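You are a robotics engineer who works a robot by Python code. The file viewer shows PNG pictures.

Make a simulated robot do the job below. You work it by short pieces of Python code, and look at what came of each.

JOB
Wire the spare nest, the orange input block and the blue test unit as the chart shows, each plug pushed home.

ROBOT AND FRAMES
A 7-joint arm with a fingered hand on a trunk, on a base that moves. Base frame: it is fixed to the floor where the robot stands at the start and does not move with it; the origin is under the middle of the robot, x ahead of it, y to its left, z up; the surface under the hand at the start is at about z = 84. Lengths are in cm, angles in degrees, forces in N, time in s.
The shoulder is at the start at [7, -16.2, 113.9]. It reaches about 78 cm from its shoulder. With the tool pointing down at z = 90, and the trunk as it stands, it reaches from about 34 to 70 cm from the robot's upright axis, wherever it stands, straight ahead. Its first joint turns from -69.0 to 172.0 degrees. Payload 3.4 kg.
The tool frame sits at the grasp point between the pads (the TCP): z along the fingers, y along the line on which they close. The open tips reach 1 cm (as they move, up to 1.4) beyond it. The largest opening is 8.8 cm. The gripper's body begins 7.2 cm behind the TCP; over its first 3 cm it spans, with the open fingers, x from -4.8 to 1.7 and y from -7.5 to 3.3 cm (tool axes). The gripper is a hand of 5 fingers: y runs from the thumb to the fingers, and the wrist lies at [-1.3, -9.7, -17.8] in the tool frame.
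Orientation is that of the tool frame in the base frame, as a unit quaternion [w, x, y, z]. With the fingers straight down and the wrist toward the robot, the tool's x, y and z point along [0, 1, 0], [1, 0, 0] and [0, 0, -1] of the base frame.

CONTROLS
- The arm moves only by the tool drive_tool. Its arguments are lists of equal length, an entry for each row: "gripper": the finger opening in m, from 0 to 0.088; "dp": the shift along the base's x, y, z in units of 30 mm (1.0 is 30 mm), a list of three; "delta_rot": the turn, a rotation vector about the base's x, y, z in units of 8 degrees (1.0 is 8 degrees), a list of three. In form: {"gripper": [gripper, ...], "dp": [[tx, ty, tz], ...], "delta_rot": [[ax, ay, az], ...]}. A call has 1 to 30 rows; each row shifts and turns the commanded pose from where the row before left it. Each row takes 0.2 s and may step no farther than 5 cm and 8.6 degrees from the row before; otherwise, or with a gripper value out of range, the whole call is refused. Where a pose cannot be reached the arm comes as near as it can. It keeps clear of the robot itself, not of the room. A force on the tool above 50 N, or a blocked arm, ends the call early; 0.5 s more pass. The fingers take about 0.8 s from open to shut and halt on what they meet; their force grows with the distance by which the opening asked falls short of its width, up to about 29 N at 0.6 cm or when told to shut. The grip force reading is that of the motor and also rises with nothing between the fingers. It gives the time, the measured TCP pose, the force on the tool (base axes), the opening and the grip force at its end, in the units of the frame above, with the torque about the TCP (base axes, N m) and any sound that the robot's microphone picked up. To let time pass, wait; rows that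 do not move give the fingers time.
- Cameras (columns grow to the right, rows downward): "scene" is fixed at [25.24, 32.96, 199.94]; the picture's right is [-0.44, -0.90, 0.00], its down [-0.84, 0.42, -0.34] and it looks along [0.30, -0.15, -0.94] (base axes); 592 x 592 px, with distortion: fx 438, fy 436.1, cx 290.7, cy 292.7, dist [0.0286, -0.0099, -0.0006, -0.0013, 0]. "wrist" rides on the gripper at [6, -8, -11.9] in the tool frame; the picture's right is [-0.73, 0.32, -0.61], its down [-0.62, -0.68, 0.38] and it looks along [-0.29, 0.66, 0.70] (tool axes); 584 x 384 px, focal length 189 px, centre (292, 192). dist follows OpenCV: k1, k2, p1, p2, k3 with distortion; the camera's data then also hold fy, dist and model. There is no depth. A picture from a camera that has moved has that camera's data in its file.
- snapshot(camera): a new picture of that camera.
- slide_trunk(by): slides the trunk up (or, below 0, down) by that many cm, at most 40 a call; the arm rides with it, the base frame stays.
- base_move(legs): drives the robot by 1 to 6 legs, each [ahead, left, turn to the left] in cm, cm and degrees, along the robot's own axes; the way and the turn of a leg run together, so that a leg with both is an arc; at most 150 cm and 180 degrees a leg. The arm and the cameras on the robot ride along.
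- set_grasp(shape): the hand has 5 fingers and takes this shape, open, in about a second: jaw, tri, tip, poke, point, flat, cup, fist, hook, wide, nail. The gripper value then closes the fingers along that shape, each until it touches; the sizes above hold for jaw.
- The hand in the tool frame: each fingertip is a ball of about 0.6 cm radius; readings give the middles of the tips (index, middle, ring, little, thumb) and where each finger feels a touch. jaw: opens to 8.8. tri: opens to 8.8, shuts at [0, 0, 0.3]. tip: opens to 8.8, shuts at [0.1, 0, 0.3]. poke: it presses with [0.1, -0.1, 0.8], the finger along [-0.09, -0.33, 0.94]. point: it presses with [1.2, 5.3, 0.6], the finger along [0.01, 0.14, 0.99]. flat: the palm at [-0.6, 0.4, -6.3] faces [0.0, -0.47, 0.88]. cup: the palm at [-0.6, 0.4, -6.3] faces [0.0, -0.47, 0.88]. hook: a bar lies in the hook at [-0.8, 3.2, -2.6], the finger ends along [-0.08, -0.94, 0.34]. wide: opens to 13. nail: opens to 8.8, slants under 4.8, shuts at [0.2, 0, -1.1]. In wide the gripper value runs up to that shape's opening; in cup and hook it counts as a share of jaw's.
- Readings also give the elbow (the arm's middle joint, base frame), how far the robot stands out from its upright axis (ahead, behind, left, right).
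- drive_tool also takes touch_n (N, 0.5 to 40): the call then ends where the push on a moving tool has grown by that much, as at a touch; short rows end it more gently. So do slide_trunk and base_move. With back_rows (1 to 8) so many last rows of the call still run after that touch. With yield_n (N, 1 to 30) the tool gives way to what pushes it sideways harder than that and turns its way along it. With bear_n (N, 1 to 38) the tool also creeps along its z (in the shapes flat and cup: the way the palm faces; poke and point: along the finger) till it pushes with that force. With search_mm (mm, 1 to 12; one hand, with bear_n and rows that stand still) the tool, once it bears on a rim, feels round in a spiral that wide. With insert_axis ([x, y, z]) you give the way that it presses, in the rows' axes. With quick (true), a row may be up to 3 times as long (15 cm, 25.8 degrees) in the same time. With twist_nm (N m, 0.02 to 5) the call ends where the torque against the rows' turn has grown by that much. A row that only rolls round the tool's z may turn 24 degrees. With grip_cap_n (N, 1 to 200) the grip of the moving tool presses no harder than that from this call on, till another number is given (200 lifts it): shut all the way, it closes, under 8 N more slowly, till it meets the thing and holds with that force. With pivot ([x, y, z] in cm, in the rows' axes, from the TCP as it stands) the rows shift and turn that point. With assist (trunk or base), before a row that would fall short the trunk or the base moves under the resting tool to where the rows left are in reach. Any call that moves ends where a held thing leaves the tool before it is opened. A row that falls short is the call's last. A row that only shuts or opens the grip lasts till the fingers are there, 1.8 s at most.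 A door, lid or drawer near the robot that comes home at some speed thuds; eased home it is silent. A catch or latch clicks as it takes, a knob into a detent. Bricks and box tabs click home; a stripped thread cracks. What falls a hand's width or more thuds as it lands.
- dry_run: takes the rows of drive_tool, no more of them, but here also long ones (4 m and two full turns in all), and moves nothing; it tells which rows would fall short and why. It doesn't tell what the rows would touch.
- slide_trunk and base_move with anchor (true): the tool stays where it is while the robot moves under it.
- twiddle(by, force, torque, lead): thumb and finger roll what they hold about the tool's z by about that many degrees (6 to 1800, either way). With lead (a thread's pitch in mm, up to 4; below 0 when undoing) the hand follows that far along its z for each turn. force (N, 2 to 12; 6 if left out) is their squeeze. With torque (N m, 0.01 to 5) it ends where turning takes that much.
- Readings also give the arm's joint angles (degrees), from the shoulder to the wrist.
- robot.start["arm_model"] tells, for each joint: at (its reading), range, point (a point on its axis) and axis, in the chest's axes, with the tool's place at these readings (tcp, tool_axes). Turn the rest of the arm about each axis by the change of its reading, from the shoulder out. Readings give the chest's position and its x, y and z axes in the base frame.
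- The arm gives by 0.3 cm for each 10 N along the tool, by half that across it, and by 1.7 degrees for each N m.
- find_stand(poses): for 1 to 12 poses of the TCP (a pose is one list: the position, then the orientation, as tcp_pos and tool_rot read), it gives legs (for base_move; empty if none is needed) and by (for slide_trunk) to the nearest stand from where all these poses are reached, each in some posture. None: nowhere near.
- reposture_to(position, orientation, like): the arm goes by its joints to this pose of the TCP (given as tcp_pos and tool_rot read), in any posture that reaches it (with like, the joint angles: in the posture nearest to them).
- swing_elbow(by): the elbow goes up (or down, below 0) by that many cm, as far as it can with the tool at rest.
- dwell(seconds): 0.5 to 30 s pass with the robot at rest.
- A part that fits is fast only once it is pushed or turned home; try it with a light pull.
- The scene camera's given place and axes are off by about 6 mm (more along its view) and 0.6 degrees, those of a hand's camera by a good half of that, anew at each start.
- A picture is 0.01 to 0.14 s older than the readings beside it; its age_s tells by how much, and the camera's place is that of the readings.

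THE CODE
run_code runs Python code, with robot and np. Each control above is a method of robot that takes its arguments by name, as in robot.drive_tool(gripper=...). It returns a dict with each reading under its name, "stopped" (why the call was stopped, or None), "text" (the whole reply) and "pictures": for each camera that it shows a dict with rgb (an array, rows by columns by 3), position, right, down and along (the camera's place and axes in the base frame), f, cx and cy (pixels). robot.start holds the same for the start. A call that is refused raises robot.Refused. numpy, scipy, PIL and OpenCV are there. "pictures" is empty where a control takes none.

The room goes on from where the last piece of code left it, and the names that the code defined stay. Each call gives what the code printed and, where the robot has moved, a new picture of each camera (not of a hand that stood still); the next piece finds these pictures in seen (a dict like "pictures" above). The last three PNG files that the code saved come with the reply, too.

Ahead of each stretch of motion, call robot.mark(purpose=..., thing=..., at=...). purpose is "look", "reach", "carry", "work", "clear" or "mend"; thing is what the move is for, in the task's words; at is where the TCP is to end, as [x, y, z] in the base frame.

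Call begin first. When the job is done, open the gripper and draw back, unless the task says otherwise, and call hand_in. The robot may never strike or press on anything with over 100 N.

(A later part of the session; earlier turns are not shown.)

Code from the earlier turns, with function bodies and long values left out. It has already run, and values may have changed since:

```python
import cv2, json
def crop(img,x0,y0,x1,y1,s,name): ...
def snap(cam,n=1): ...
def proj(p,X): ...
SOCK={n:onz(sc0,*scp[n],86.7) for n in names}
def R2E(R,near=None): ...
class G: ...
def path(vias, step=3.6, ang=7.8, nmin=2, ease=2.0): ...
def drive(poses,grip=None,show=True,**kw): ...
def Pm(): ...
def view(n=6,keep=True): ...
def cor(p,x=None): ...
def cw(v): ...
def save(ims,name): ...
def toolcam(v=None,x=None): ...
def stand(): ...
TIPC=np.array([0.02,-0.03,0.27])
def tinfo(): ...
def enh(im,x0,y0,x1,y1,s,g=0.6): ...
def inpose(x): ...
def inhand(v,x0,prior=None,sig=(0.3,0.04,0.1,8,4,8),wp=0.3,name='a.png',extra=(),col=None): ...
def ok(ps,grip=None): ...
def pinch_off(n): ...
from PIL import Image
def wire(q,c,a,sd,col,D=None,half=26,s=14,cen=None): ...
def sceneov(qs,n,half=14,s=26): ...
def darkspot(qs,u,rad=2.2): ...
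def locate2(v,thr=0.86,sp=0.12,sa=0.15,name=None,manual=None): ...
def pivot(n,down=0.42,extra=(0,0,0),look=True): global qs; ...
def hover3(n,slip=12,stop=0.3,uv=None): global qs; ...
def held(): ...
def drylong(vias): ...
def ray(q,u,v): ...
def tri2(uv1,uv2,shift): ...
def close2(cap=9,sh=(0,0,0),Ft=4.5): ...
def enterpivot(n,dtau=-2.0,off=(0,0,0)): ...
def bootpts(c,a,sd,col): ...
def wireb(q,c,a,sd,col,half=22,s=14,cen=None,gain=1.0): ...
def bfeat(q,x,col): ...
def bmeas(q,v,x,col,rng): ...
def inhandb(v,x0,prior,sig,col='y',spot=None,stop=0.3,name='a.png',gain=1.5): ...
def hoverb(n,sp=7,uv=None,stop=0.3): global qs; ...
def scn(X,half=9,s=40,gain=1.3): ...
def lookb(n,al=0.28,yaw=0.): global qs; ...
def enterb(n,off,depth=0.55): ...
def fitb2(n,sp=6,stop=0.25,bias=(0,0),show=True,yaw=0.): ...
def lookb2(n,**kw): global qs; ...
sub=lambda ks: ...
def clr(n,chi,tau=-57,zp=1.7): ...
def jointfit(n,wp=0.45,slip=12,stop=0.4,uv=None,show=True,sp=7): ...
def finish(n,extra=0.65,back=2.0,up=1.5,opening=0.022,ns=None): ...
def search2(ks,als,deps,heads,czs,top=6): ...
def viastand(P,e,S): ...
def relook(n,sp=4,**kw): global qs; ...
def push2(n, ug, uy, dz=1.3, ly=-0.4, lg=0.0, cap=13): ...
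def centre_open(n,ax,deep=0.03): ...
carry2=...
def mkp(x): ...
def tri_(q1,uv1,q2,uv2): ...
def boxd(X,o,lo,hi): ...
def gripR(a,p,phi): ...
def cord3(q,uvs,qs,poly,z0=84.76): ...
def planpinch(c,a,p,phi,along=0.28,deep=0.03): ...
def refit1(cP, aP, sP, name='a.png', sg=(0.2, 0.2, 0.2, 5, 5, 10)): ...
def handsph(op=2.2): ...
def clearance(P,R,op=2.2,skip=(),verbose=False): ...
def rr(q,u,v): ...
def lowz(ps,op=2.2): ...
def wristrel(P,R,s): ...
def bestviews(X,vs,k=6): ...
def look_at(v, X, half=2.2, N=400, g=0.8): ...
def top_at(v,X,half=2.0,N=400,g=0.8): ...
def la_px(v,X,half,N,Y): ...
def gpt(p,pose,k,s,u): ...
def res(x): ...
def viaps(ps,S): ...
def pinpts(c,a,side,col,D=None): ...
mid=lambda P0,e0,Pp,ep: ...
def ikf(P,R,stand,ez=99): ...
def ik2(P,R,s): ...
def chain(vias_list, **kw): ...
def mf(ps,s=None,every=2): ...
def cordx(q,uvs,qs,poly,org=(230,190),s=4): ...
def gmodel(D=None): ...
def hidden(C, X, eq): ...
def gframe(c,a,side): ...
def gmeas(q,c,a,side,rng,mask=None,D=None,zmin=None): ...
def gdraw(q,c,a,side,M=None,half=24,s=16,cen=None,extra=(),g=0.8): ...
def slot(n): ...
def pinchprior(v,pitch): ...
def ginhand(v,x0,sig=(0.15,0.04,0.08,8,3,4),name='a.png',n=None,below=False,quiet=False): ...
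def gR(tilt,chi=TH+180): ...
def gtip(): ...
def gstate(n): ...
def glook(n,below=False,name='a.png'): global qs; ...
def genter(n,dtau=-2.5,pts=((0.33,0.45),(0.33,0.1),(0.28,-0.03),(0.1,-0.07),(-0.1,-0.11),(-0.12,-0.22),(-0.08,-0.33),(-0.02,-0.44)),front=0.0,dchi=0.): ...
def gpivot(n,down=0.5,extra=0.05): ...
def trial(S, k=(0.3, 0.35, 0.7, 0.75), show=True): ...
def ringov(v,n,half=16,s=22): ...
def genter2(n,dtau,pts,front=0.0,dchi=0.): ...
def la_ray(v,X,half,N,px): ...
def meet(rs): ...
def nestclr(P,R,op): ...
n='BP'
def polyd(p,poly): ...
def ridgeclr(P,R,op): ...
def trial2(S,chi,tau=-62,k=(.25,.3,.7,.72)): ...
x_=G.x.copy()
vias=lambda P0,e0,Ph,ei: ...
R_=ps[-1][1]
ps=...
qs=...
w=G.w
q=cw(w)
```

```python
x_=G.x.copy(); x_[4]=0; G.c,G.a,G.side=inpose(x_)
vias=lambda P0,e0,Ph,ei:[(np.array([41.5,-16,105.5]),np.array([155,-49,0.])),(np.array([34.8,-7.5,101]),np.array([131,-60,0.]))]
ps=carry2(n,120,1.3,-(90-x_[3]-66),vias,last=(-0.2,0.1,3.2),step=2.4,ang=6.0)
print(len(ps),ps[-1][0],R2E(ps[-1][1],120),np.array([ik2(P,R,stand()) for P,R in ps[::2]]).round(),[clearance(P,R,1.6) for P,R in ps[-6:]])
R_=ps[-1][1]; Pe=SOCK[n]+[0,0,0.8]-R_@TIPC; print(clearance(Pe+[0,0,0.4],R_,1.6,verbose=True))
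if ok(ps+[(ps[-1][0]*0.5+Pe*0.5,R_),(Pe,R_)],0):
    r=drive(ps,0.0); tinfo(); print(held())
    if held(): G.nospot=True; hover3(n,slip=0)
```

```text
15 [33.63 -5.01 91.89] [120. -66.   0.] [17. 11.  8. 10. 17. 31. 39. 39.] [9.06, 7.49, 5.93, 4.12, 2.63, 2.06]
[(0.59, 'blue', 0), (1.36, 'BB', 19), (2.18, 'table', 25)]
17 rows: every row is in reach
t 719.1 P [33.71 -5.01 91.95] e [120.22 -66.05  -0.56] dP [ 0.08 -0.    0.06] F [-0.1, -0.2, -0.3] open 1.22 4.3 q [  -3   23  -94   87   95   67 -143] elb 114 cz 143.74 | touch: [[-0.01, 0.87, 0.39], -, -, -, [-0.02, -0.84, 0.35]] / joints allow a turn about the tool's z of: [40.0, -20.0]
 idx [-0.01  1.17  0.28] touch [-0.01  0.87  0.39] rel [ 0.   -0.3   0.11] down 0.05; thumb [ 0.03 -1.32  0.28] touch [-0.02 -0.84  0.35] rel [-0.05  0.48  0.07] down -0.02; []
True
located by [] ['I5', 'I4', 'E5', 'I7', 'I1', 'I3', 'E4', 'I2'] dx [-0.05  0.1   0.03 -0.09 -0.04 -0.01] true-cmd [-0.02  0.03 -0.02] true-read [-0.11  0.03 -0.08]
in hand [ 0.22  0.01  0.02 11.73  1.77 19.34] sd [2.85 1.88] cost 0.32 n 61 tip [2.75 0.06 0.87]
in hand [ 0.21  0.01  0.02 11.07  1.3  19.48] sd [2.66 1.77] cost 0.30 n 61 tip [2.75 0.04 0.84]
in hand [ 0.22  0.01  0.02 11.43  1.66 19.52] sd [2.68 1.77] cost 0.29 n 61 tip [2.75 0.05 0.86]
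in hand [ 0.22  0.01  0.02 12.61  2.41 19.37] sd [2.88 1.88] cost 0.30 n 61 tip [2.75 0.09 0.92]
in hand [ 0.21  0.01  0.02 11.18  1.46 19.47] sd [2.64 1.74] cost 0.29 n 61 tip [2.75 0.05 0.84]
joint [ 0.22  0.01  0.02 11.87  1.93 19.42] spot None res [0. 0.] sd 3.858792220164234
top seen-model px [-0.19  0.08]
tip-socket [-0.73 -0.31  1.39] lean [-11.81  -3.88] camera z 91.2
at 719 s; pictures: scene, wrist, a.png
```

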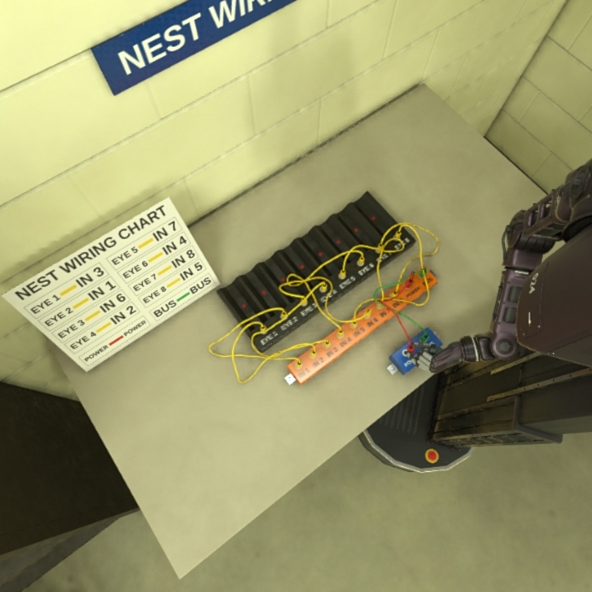

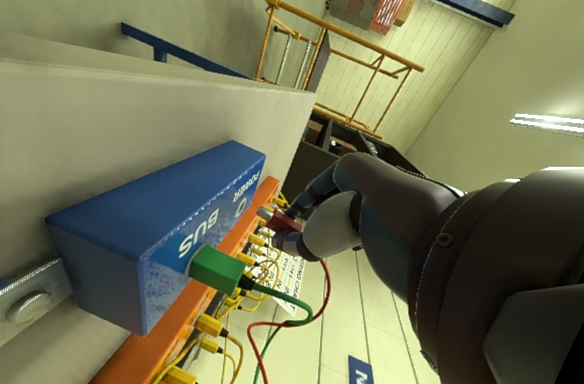

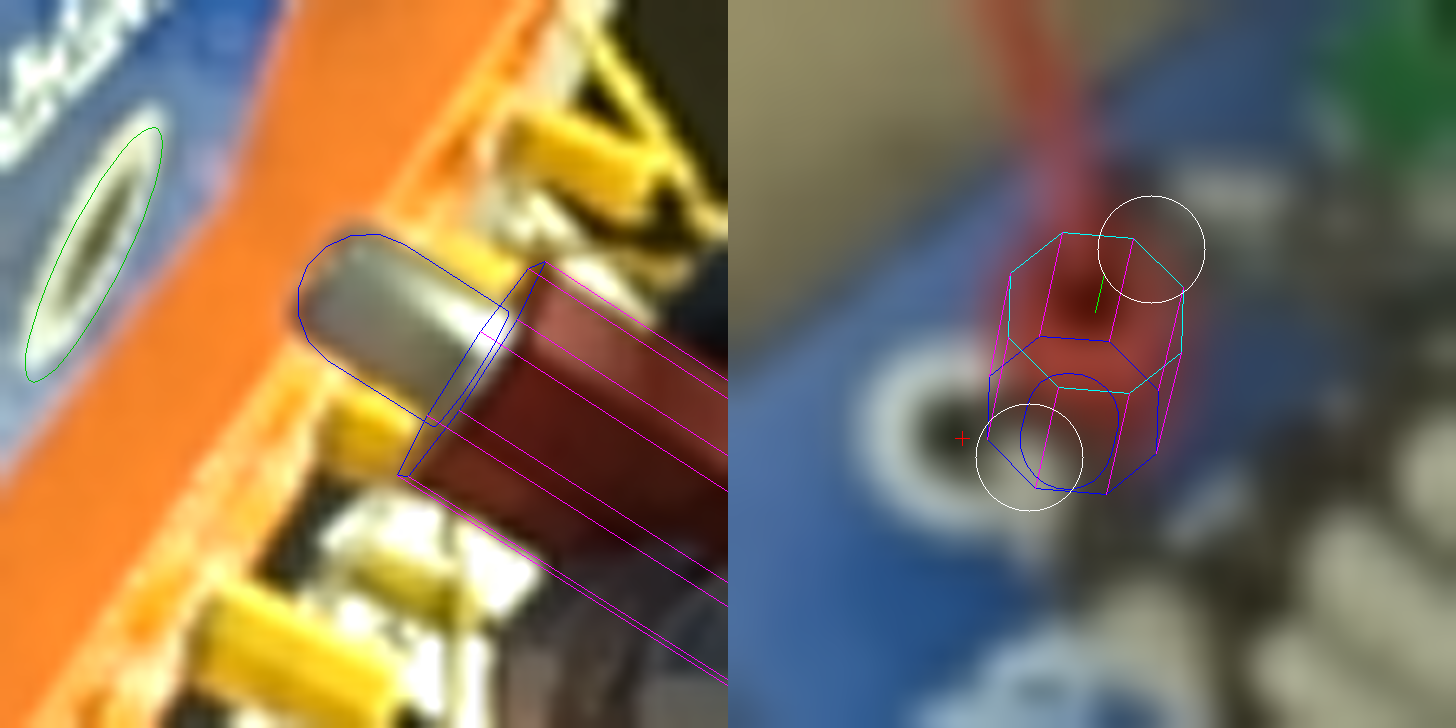

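```python
w=G.w; q=cw(w); u0=proj(q,SOCK[n]); im=np.asarray(w['rgb'],float)
# centre of the pale ring, by its outline
yy,xx=np.mgrid[int(u0[1])-14:int(u0[1])+15,int(u0[0])-10:int(u0[0])+11]
big=cv2.resize(im[yy,xx].astype(np.float32),None,fx=8,fy=8,interpolation=cv2.INTER_CUBIC); m=((big[...,0]>150)&(big[...,1]>150)).astype(np.uint8)
cs=[c_ for c_ in cv2.findContours(m,cv2.RETR_EXTERNAL,cv2.CHAIN_APPROX_NONE)[0] if len(c_)>50]
cen=(u0-[xx[0,0],yy[0,0]])*8; c_=min(cs,key=lambda c_:np.linalg.norm(c_[:,0].mean(0)-cen)); el=cv2.fitEllipse(cv2.convexHull(c_)); um=(np.array(el[0])+0.5)/8+[xx[0,0],yy[0,0]]; print(u0,um,el)
locate2(w,manual={n:um}); G.bias=G.Pt-Pm(); G.nospot=False; jointfit(n,slip=0,stop=0.3); save([ringov(w,n)],'b.png')
```

```text
[241.34 208.51] [240.99 207.71] ((79.41471862792969, 109.16153717041016), (42.6773796081543, 177.77084350585938), 25.5021915435791)
located by ['BP'] ['I5', 'I4', 'E5', 'I7', 'I1', 'I3', 'E4', 'I2'] dx [-0.03  0.18  0.05 -0.05 -0.   -0.02] true-cmd [0.03 0.03 0.04] true-read [-0.05  0.03 -0.03]
joint [ 0.21  0.01  0.02 11.44  1.43 18.99] spot [411.06 347.56] res [-0.04  0.28] sd 2.3757383494800397
top seen-model px [-0.04  0.29]
tip-socket [-0.68 -0.33  1.45] lean [-11.91  -4.53] camera z 91.3
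at 719 s; pictures: a.png, b.png
```

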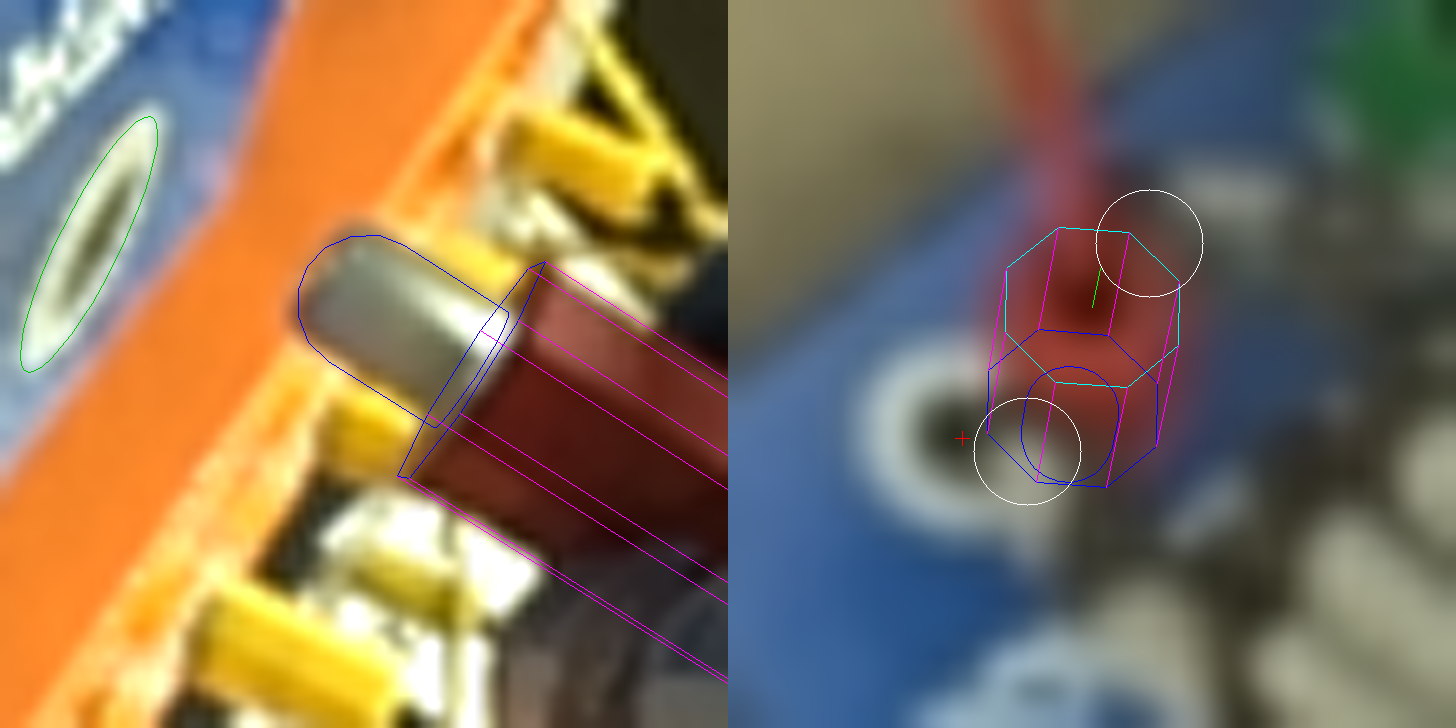

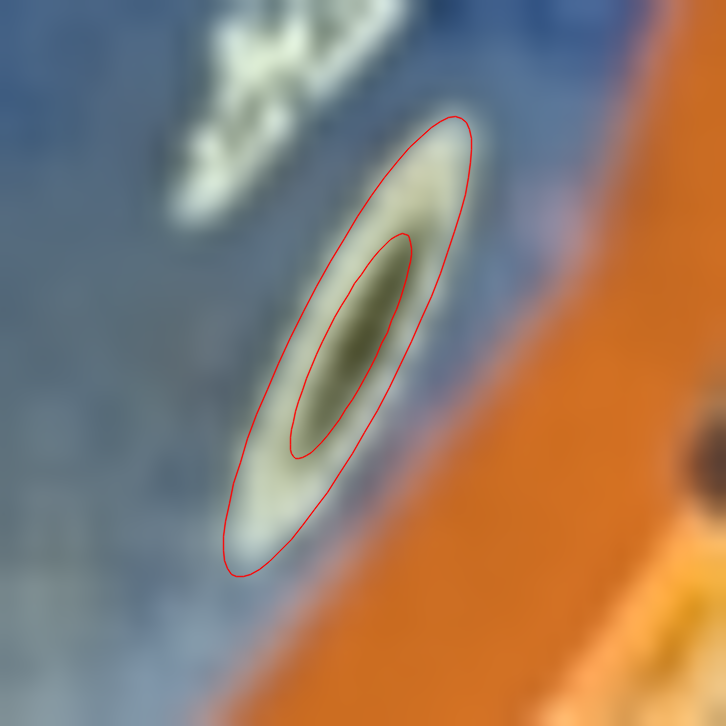

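```python
G.nospot=True
print(enterpivot(n,-1.0,off=(-0.04,-0.03,0)))
```

```text
t 722.1 P [34.28 -4.63 90.35] e [120.07 -67.08  -0.24] dP [0. 0. 0.] F [-0.1, 0.7, 1.6] open 1.41 6.3 q [  -3   22  -93   81   93   67 -139] elb 114 cz 143.74 | touch: [[0.09, 0.87, 0.33], -, -, -, [0.02, -0.83, 0.16]] / joints allow a turn about the tool's z of: [40.0, -20.0] / stopped in row 11: the force on the tool changed by as much as was asked; the commanded pose now lies on the row's line, as far along as the tool got
STOPPED: stopped in row 11: the force on the tool changed by as much as was asked; the commanded pose now lies on the row's line, as far along as the tool got
 idx [0.01 1.3  0.3 ] touch [0.09 0.87 0.33] rel [ 0.08 -0.43  0.03] down 0.09; thumb [-0.02 -1.35  0.21] touch [ 0.02 -0.83  0.16] rel [ 0.04  0.52 -0.05] down 0.02; []
tip at [-0.05  0.06 -0.16]
pinch-socket: g 0.50 y 0.03 z 2.62 force g 0.3 y 0.7 z 1.6
located by [] ['I4', 'E5', 'I7', 'I1', 'E4', 'I2'] dx [-0.02  0.04 -0.   -0.08 -0.04 -0.01] true-cmd [-0.07 -0.08 -0.09] true-read [-0.07 -0.08 -0.09]
joint [ 0.18  0.03 -0.   11.56  3.37 23.2 ] spot None res [0. 0.] sd 2.710216769599908
top seen-model px [-0.3   0.24]
tip-socket [-0.19  0.08 -0.15] lean [-11.77  -2.43] camera z 89.4
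NOT IN THE MOUTH
False
at 722 s; pictures: scene, wrist, a.png
```

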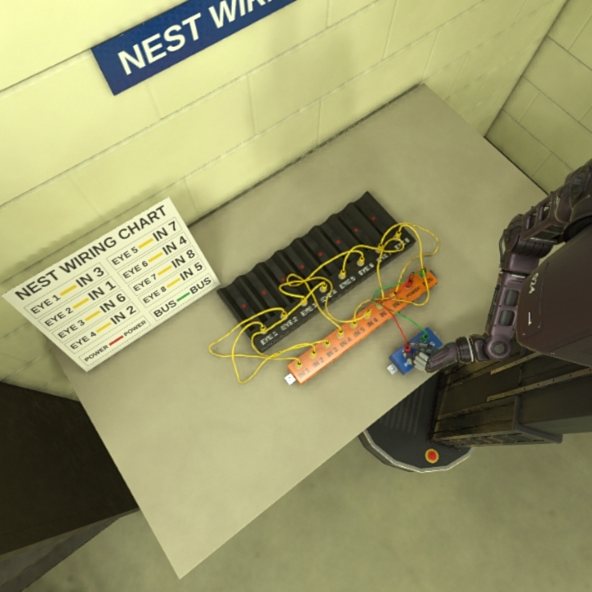

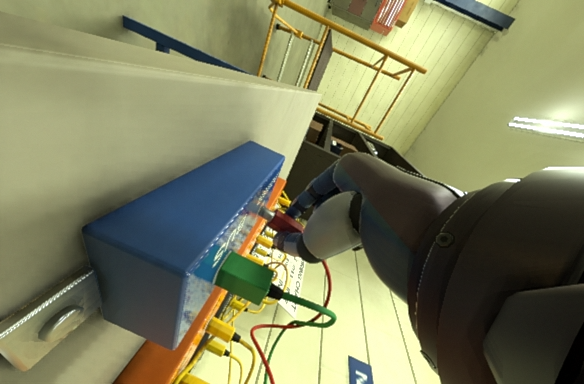

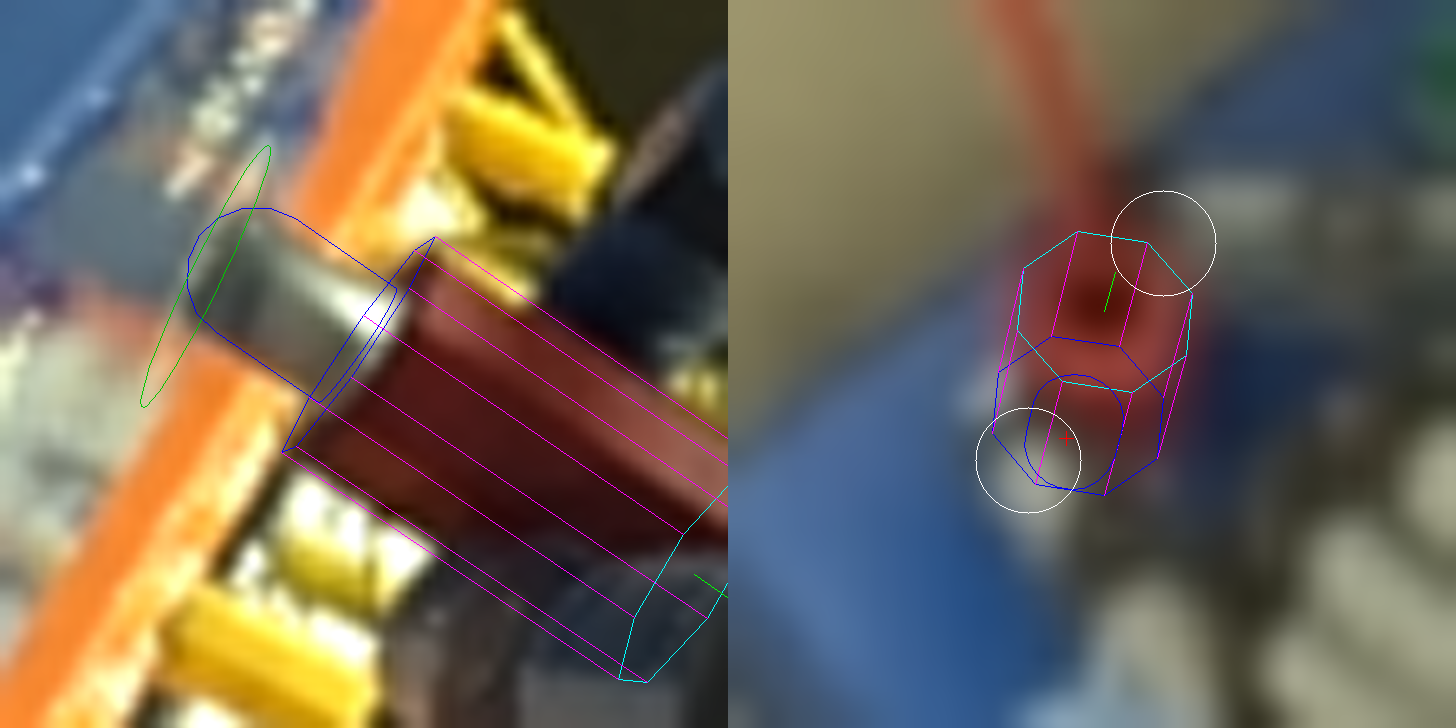

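```python
P1=G.P.copy(); sh=np.array([0.14,-0.09,0])
r=drive([(P1+sh*0.6+[0,0,0.03],G.R),(P1+sh-[0,0,0.02],G.R),(P1+sh-[0,0,0.11],G.R),(P1+sh-[0,0,0.2],G.R),(P1+sh-[0,0,0.29],G.R),(P1+sh-[0,0,0.29],G.R)],0.0,touch_n=2.0); tinfo()
G.w=G.w2=view(5,keep=False); locate2(G.w); qs=cor(snap('scene',6)); G.bias=G.Pt-Pm(); pinch_off(n); keep=G.x0.copy(); G.x0=G.x.copy(); jointfit(n,wp=0.0,slip=0,sp=4); G.x0=keep
```

```text
t 723.7 P [34.5  -4.62 90.22] e [120.12 -66.96  -0.38] dP [0. 0. 0.] F [0.1, 0.8, 1.7] open 1.39 6.2 q [  -3   22  -93   81   93   66 -139] elb 114 cz 143.74 | touch: [[0.13, 1.0, 0.28], -, -, -, [0.01, -0.81, 0.19]] / joints allow a turn about the tool's z of: [40.0, -20.0] / stopped in row 5: the force on the tool changed by as much as was asked; the commanded pose now lies on the row's line, as far along as the tool got
STOPPED: stopped in row 5: the force on the tool changed by as much as was asked; the commanded pose now lies on the row's line, as far along as the tool got
 idx [0.08 1.28 0.31] touch [0.13 1.   0.28] rel [ 0.05 -0.28 -0.03] down 0.04; thumb [ 0.09 -1.2   0.14] touch [ 0.01 -0.81  0.19] rel [-0.08  0.39  0.05] down -0.06; []
located by [] ['I4', 'E5', 'I7', 'I1', 'E4', 'I2'] dx [-0.02  0.05 -0.01 -0.05 -0.03 -0.01] true-cmd [-0.07 -0.05 -0.07] true-read [-0.07 -0.05 -0.07]
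pinch-socket: g 0.57 y -0.06 z 2.37 force g 0.5 y 0.6 z 1.7
joint [ 0.14 -0.01  0.04 11.03  6.33 22.43] spot None res [0. 0.] sd 2.6366433528331954
top seen-model px [-0.65 -0.29]
tip-socket [-0.08  0.25 -0.28] lean [-13.6   -0.05] camera z 89.2
at 724 s; pictures: scene, wrist, a.png
```

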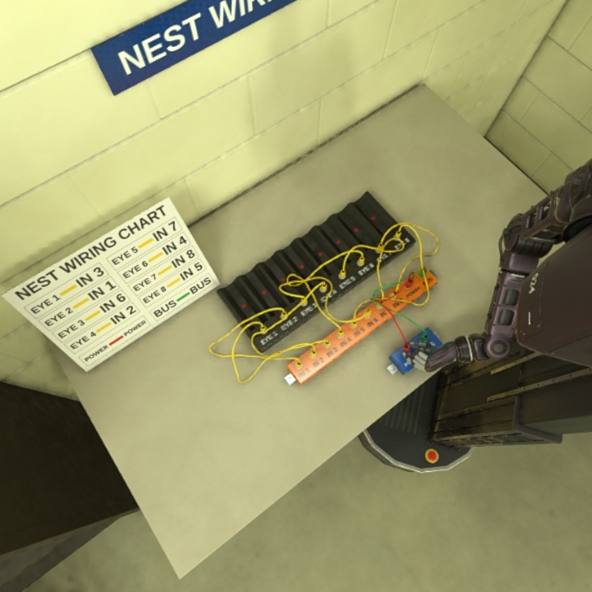

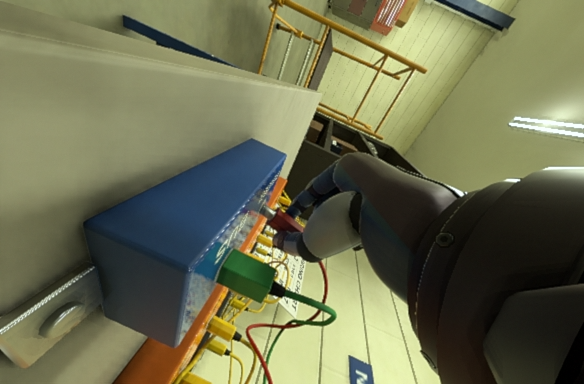

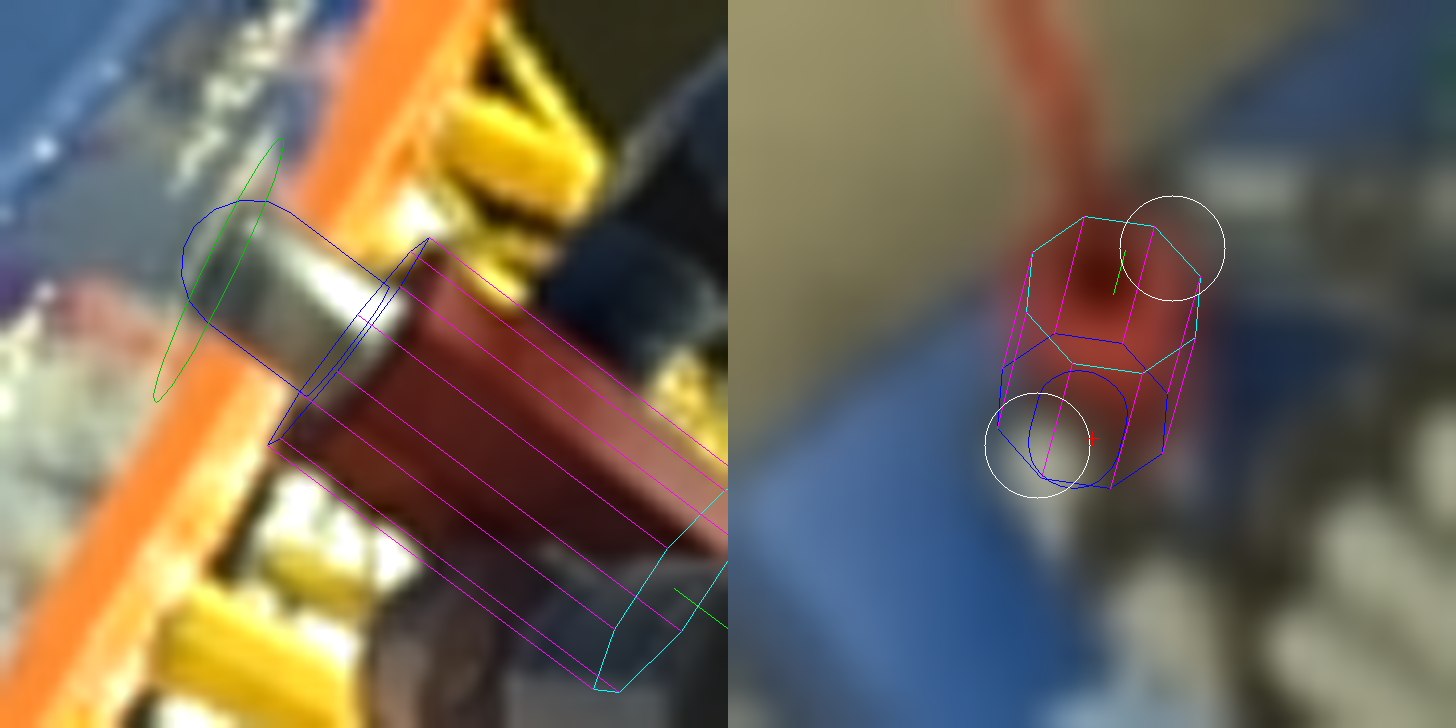

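```python
r=pivot(n,down=0.42,extra=(-0.02,0.07,0))
```

```text
axis at pinch [0.57 0.25 2.36]
t 725.3 P [33.91 -4.88 89.86] e [120.08 -67.34  -0.6 ] dP [-0.   -0.08  0.06] F [2.6, 0.8, 7.8] open 1.16 9.9 q [  -3   21  -93   79   92   67 -138] elb 114 cz 143.75 | touch: [[0.0, 1.08, 0.31], -, -, -, [-0.17, -0.72, 0.19]] / joints allow a turn about the tool's z of: [40.0, -20.0]
 idx [0.08 1.08 0.35] touch [0.   1.08 0.31] rel [-0.08  0.   -0.04] down -0.09; thumb [-0.25 -1.12  0.14] touch [-0.17 -0.72  0.19] rel [0.08 0.4  0.05] down 0.09; []
located by [] ['I5', 'I4', 'E5', 'I7', 'I1', 'I3', 'E4', 'I2'] dx [ 0.01 -0.01  0.1  -0.01 -0.01 -0.  ] true-cmd [ 0.05 -0.03  0.07] true-read [0.05 0.05 0.01]
pinch-socket: g 0.17 y -0.03 z 2.24 force g 2.7 y -0.6 z 7.8
joint [ 0.33  0.07 -0.06 23.38  3.22 20.16] spot None res [0. 0.] sd 3.236159758271429
top seen-model px [-1.2  -0.49]
tip-socket [ 0.    0.28 -0.67] lean [-1.38  3.61] camera z 88.9
at 725 s; pictures: scene, wrist, a.png
```

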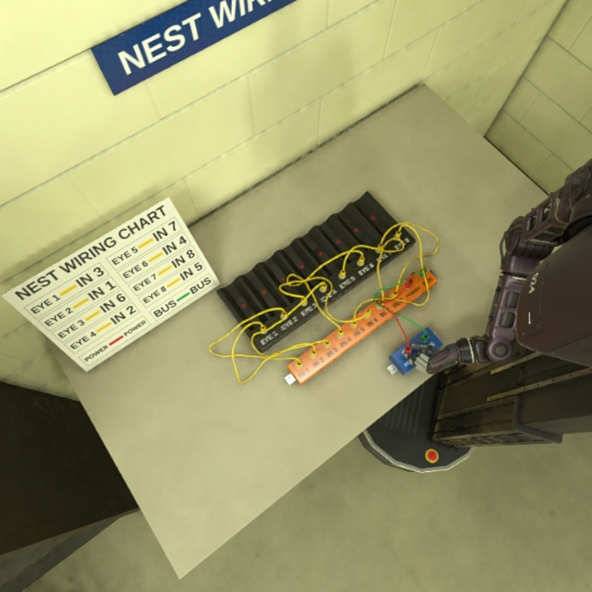

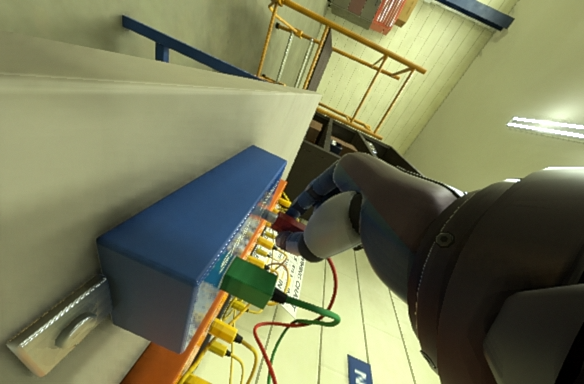

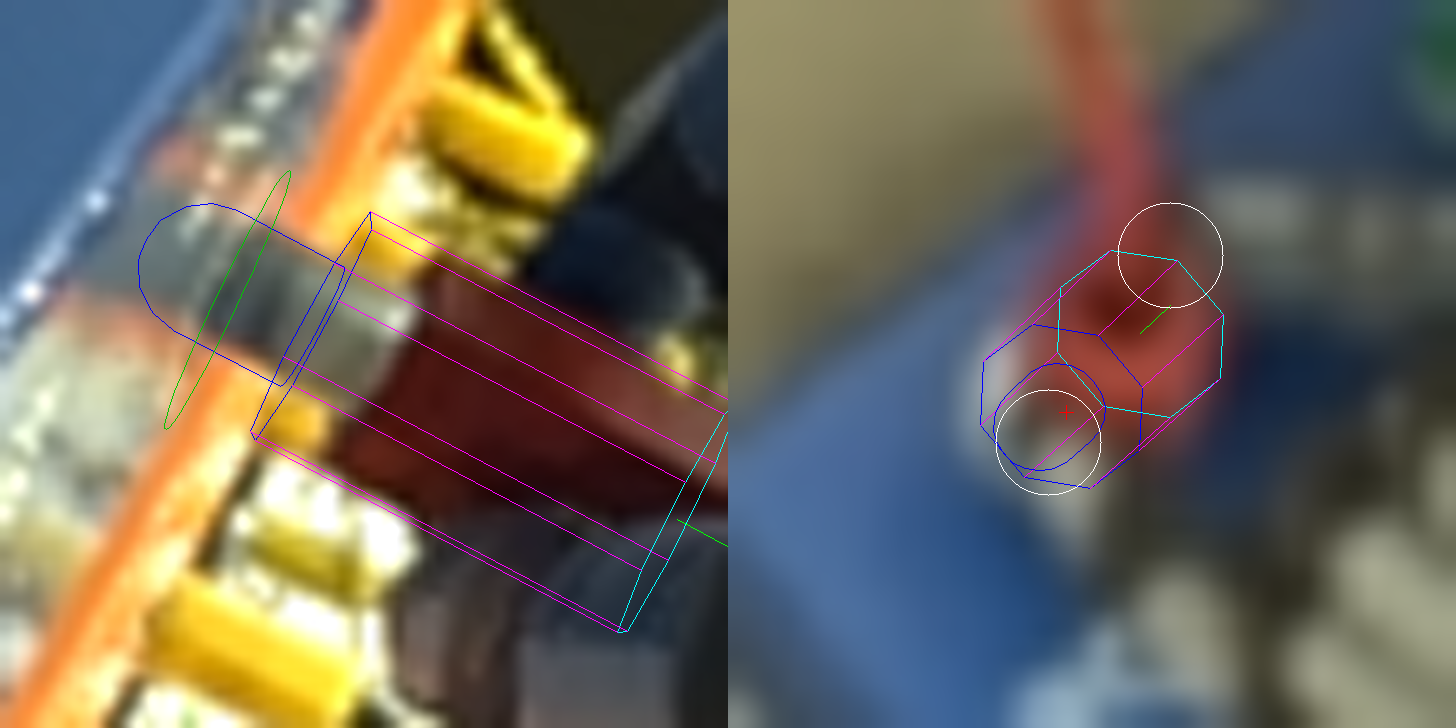

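```python
w=view(10,keep=False); locate2(w); G.w=w; qs=cor(snap('scene',12)); ims=[]; G.cs=[]
for pitch,yaw in ((11,-2),(17,0),(23,2)):
    pr=np.array([-0.15,0,0.0,pitch,yaw,10.]); o=inhand(w,pr,prior=pr,sig=(0.3,0.04,0.1,1.0,6,15),wp=0.0,name=None); x,c_,a_,sd_,im=o; G.cs.append(o[:4])
    t=G.Pt+G.Rt@(c_+a_*(1.35+1.24)); top=G.Pt+G.Rt@(c_-a_*1.7); u=proj(qs,top); print('   tip',t-SOCK[n],'lean',np.degrees((G.Rt@a_)[:2]),'top',darkspot(qs,u,3)-u); ims.append(wire(toolcam(w),c_,a_,sd_,'r',half=22,s=11,cen=np.array([272,218])))
save(ims,'a.png'); save([enh(w['rgb'],225,180,310,255,15,0.7)],'b.png'); print(G.r['fingertips'])
```

```text
located by [] ['I4', 'E5', 'I7', 'I1', 'I3', 'E4', 'I2'] dx [ 0.01 -0.02  0.09 -0.01 -0.01 -0.01] true-cmd [ 0.04 -0.03  0.07] true-read [0.04 0.05 0.01]
in hand [-0.15  0.04 -0.16 10.96 -3.45  9.88] sd [0.97 0.96] cost 0.24 n 48 tip [ 2.34 -0.09  0.56]
   tip [-0.37 -0.33 -0.12] lean [-8.69 -8.33] top [-0.33  0.03]
in hand [-0.12  0.04 -0.15 17.28  0.36  8.76] sd [0.96 0.9 ] cost 0.22 n 49 tip [2.32 0.08 0.83]
   tip [-0.22 -0.06 -0.2 ] lean [-5.22 -1.92] top [-1.27 -0.02]
in hand [-0.14  0.04 -0.15 23.15  4.25  7.68] sd [0.97 1.  ] cost 0.24 n 51 tip [2.22 0.24 1.07]
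   tip [-0.08  0.21 -0.2 ] lean [-2.1   4.38] top [-2.14  0.01]
[[0.08, 1.08, 0.35], [-0.68, -0.25, -4.9], [-2.15, -0.44, -5.46], [-3.04, -0.53, -5.89], [-0.25, -1.12, 0.14]]
at 725 s; pictures: a.png, b.png
```

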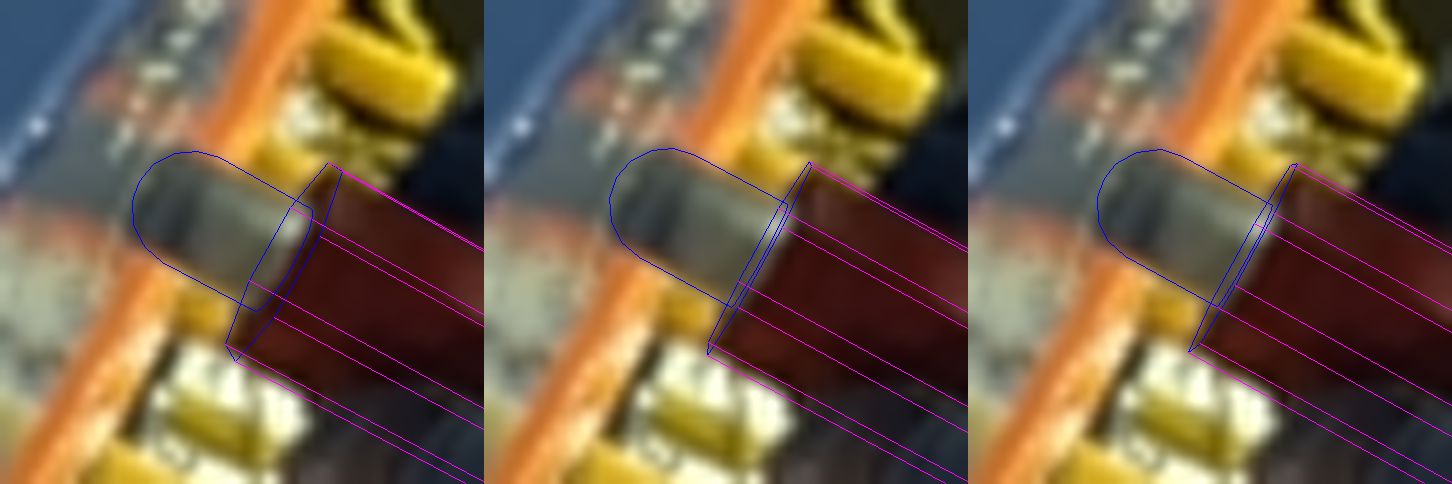

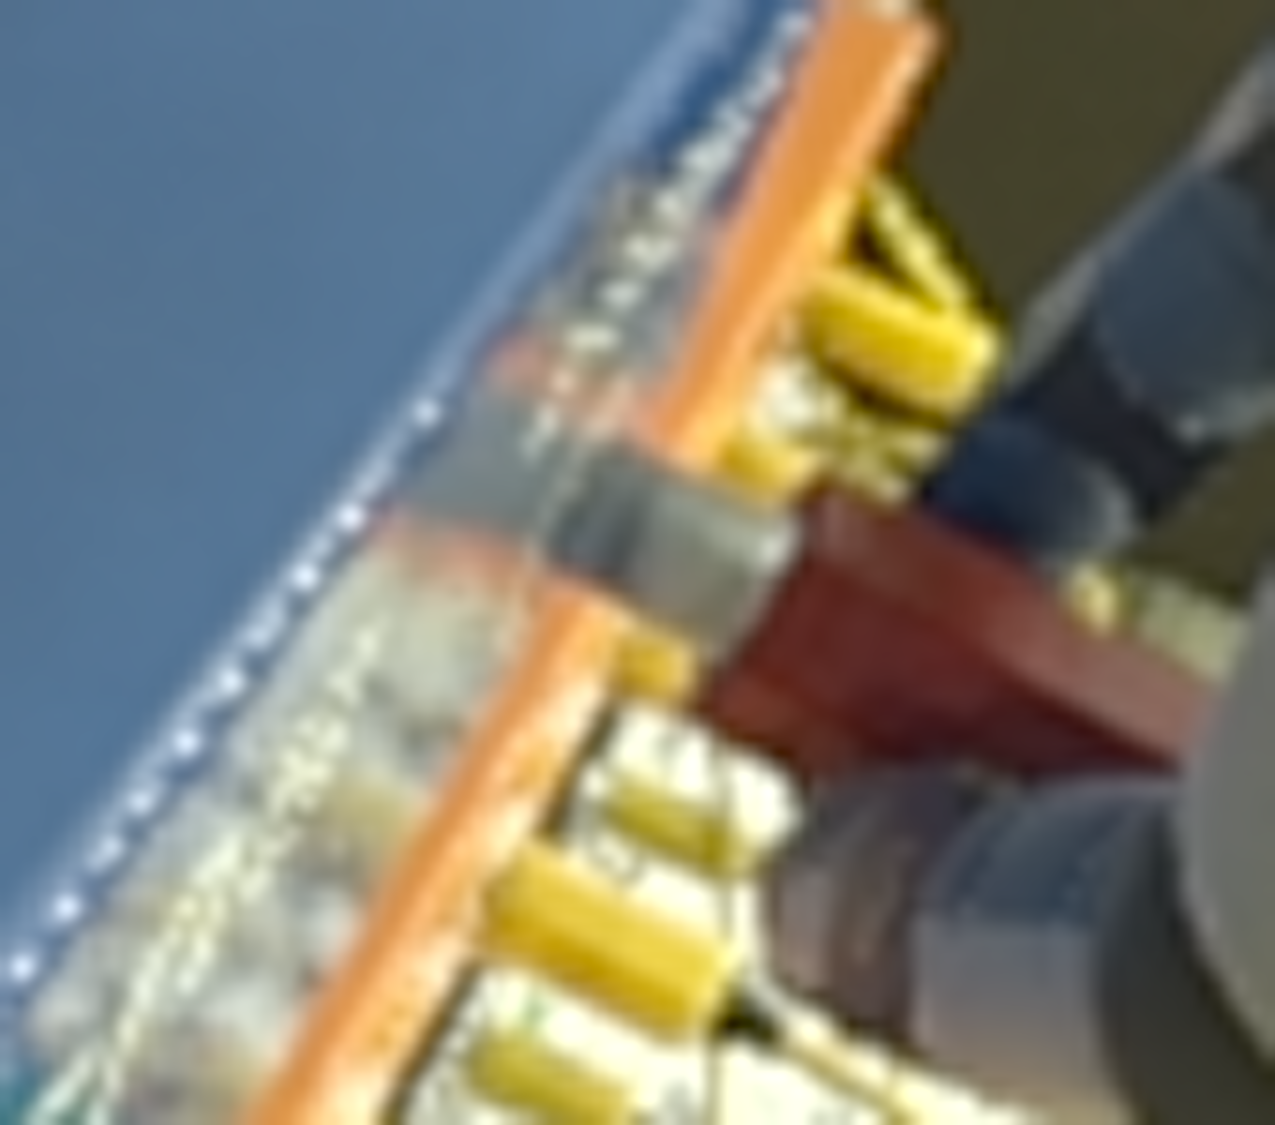

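```python
SOCK['BP']=SOCK['BP']+np.array([0.045,0.085,0])
robot.mark(purpose='mend',thing=G.thing,at=(Pm()+[0.25,0.2,0.4]).tolist())
P1=G.P.copy(); sh=np.array([0.25,0.2,0])
r=drive([(P1+[0,0,0.25],G.R),(P1+sh*0.3+[0,0,0.5],G.R),(P1+sh+[0,0,0.6],G.R),(P1+sh+[0,0,0.6],G.R)],0.0); tinfo()
w=view(10,keep=False); locate2(w); G.w=w; qs=cor(snap('scene',12)); G.bias=G.Pt-Pm(); pinch_off(n); ims=[]; G.cs=[]
for pitch,yaw in ((11,-2),(17,0),(23,2)):
    pr=np.array([-0.1,0,-0.1,pitch,yaw,10.]); o=inhand(w,pr,prior=pr,sig=(0.3,0.04,0.1,1.0,6,15),wp=0.3,name=None); x,c_,a_,sd_,im=o; G.cs.append(o[:4])
    t=G.Pt+G.Rt@(c_+a_*(1.35+1.24)); top=G.Pt+G.Rt@(c_-a_*1.7); u=proj(qs,top); print('   tip',t-SOCK[n],'lean',np.degrees((G.Rt@a_)[:2]),'top',darkspot(qs,u,3)-u); ims.append(wire(toolcam(w),c_,a_,sd_,'r',half=22,s=11,cen=np.array([272,218])))
save(ims,'a.png'); G.x,G.c,G.a,G.side=G.cs[1]; save([sceneov(qs,n),ringov(w,n)],'b.png')
```

```text
t 727.0 P [34.04 -4.73 90.58] e [120.24 -67.    -0.3 ] dP [-0.12 -0.13  0.18] F [-1.0, -0.8, -0.2] open 1.4 5.1 q [  -3   22  -93   81   93   66 -140] elb 114 cz 143.74 | touch: [[0.11, 0.96, 0.36], -, -, -, [0.13, -0.7, 0.21]] / joints allow a turn about the tool's z of: [40.0, -20.0]
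 idx [0.02 1.08 0.25] touch [0.11 0.96 0.36] rel [ 0.09 -0.12  0.11] down 0.13; thumb [ 0.17 -1.24  0.15] touch [ 0.13 -0.7   0.21] rel [-0.04  0.54  0.06] down -0.02; []
located by [] ['I4', 'E5', 'I7', 'I1', 'I3', 'E4', 'I2'] dx [ 0.01 -0.01  0.03  0.01 -0.   -0.  ] true-cmd [-0.09 -0.13 -0.01] true-read [ 0.03  0.   -0.19]
pinch-socket: g 0.12 y -0.11 z 2.62 force g -1.3 y -0.2 z -0.2
in hand [ 0.04  0.03 -0.27 10.63  7.22 29.7 ] sd [0.98 1.2 ] cost 0.92 n 52 tip [2.7  0.32 0.41]
   tip [-0.74 -0.12  0.14] lean [-14.38   0.5 ] top [-1.45 -0.57]
in hand [-0.08  0.04 -0.33 16.92  0.57 32.24] sd [0.97 1.11] cost 0.91 n 50 tip [2.59 0.03 0.62]
   tip [-0.39 -0.25  0.16] lean [-5.78 -2.14] top [-1.98 -1.58]
in hand [-0.2   0.05 -0.37 22.82  0.77 31.11] sd [0.95 0.99] cost 0.80 n 46 tip [2.44 0.04 0.79]
   tip [-0.22 -0.13  0.23] lean [-0.79  0.99] top [1.25 1.5 ]
at 727 s; pictures: scene, wrist, a.png, b.png
```

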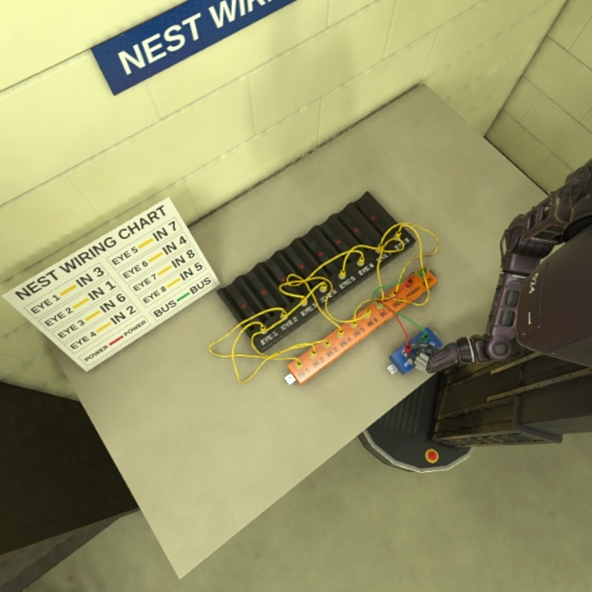

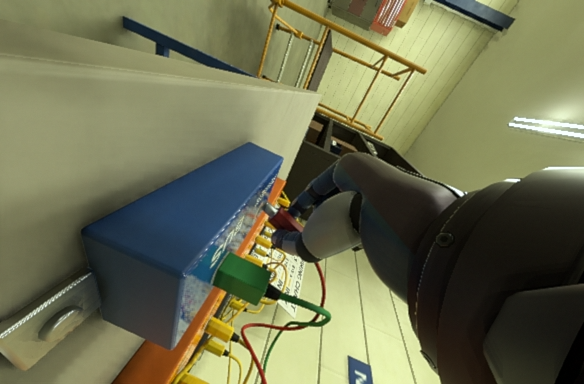

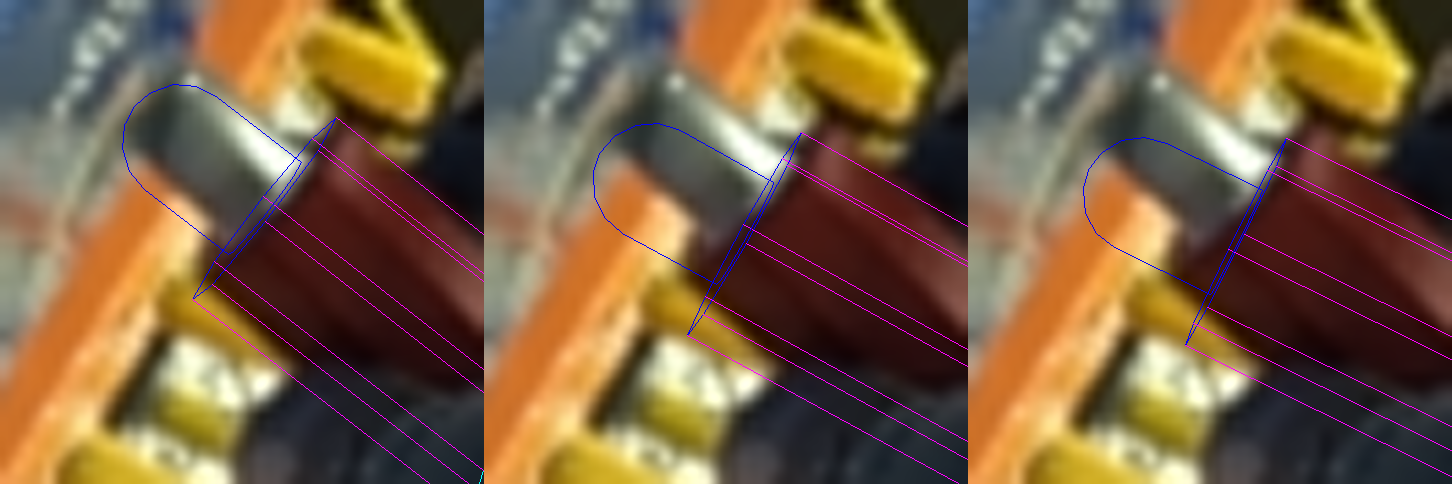

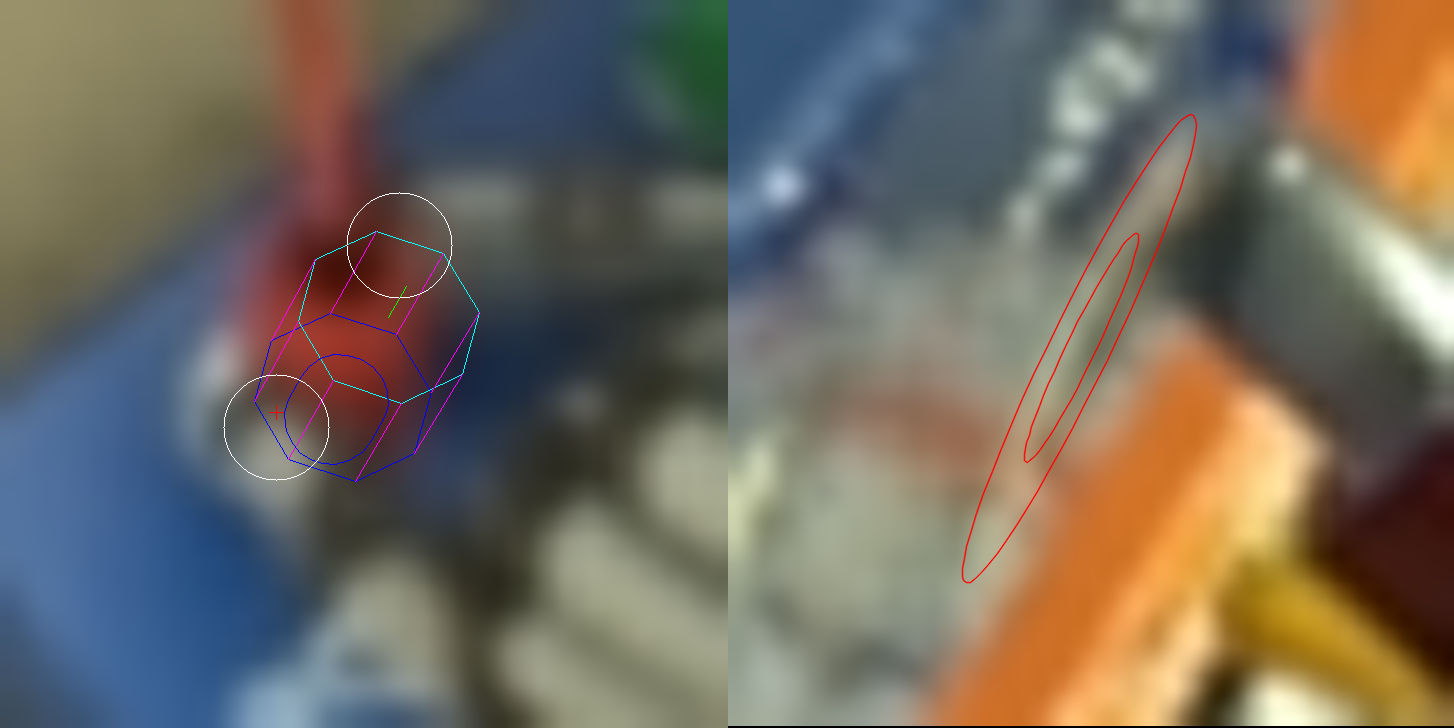

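```python
ims=[]; G.cs=[]; im2=[]
for pitch,yaw in ((-6,-2),(0,2),(6,6)):
    pr=np.array([0.0,0,-0.1,pitch,yaw,10.]); o=inhand(w,pr,prior=pr,sig=(0.3,0.04,0.15,1.0,8,15),wp=0.4,name=None); x,c_,a_,sd_,im=o; G.cs.append(o[:4])
    t=G.Pt+G.Rt@(c_+a_*(1.35+1.24)); top=G.Pt+G.Rt@(c_-a_*1.7); u=proj(qs,top); ds=darkspot(qs,u,3); print('   tip',t-SOCK[n],'lean',np.degrees((G.Rt@a_)[:2]),'top',None if ds is None else ds-u); ims.append(wire(toolcam(w),c_,a_,sd_,'r',half=22,s=11,cen=np.array([276,215])))
    G.x,G.c,G.a,G.side=o[:4]; im2.append(cv2.resize(sceneov(qs,n),(484,484)))
Image.fromarray(np.vstack([np.hstack(ims),np.hstack(im2)])).save('a.png')
crop(qs['rgb'],360,260,460,380,9,'b.png')
```

```text
in hand [ 0.14  0.01 -0.23 -5.93  1.59 11.84] sd [0.95 0.87] cost 0.42 n 58 tip [ 2.79  0.05 -0.31]
   tip [-1.21 -0.7   0.34] lean [-24.96 -12.19] top [ 0.68 -0.25]
in hand [ 0.11  0.01 -0.24  0.05  5.66 13.48] sd [0.95 0.9 ] cost 0.38 n 57 tip [ 2.78  0.24 -0.04]
   tip [-1.08 -0.41  0.24] lean [-22.28  -5.92] top [-0.16 -0.12]
in hand [ 0.1   0.02 -0.23  5.97  9.81 15.54] sd [0.96 0.85] cost 0.42 n 57 tip [2.75 0.43 0.24]
   tip [-0.95 -0.1   0.16] lean [-19.43   0.51] top [-0.95 -0.09]
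at 727 s; pictures: a.png, b.png
```

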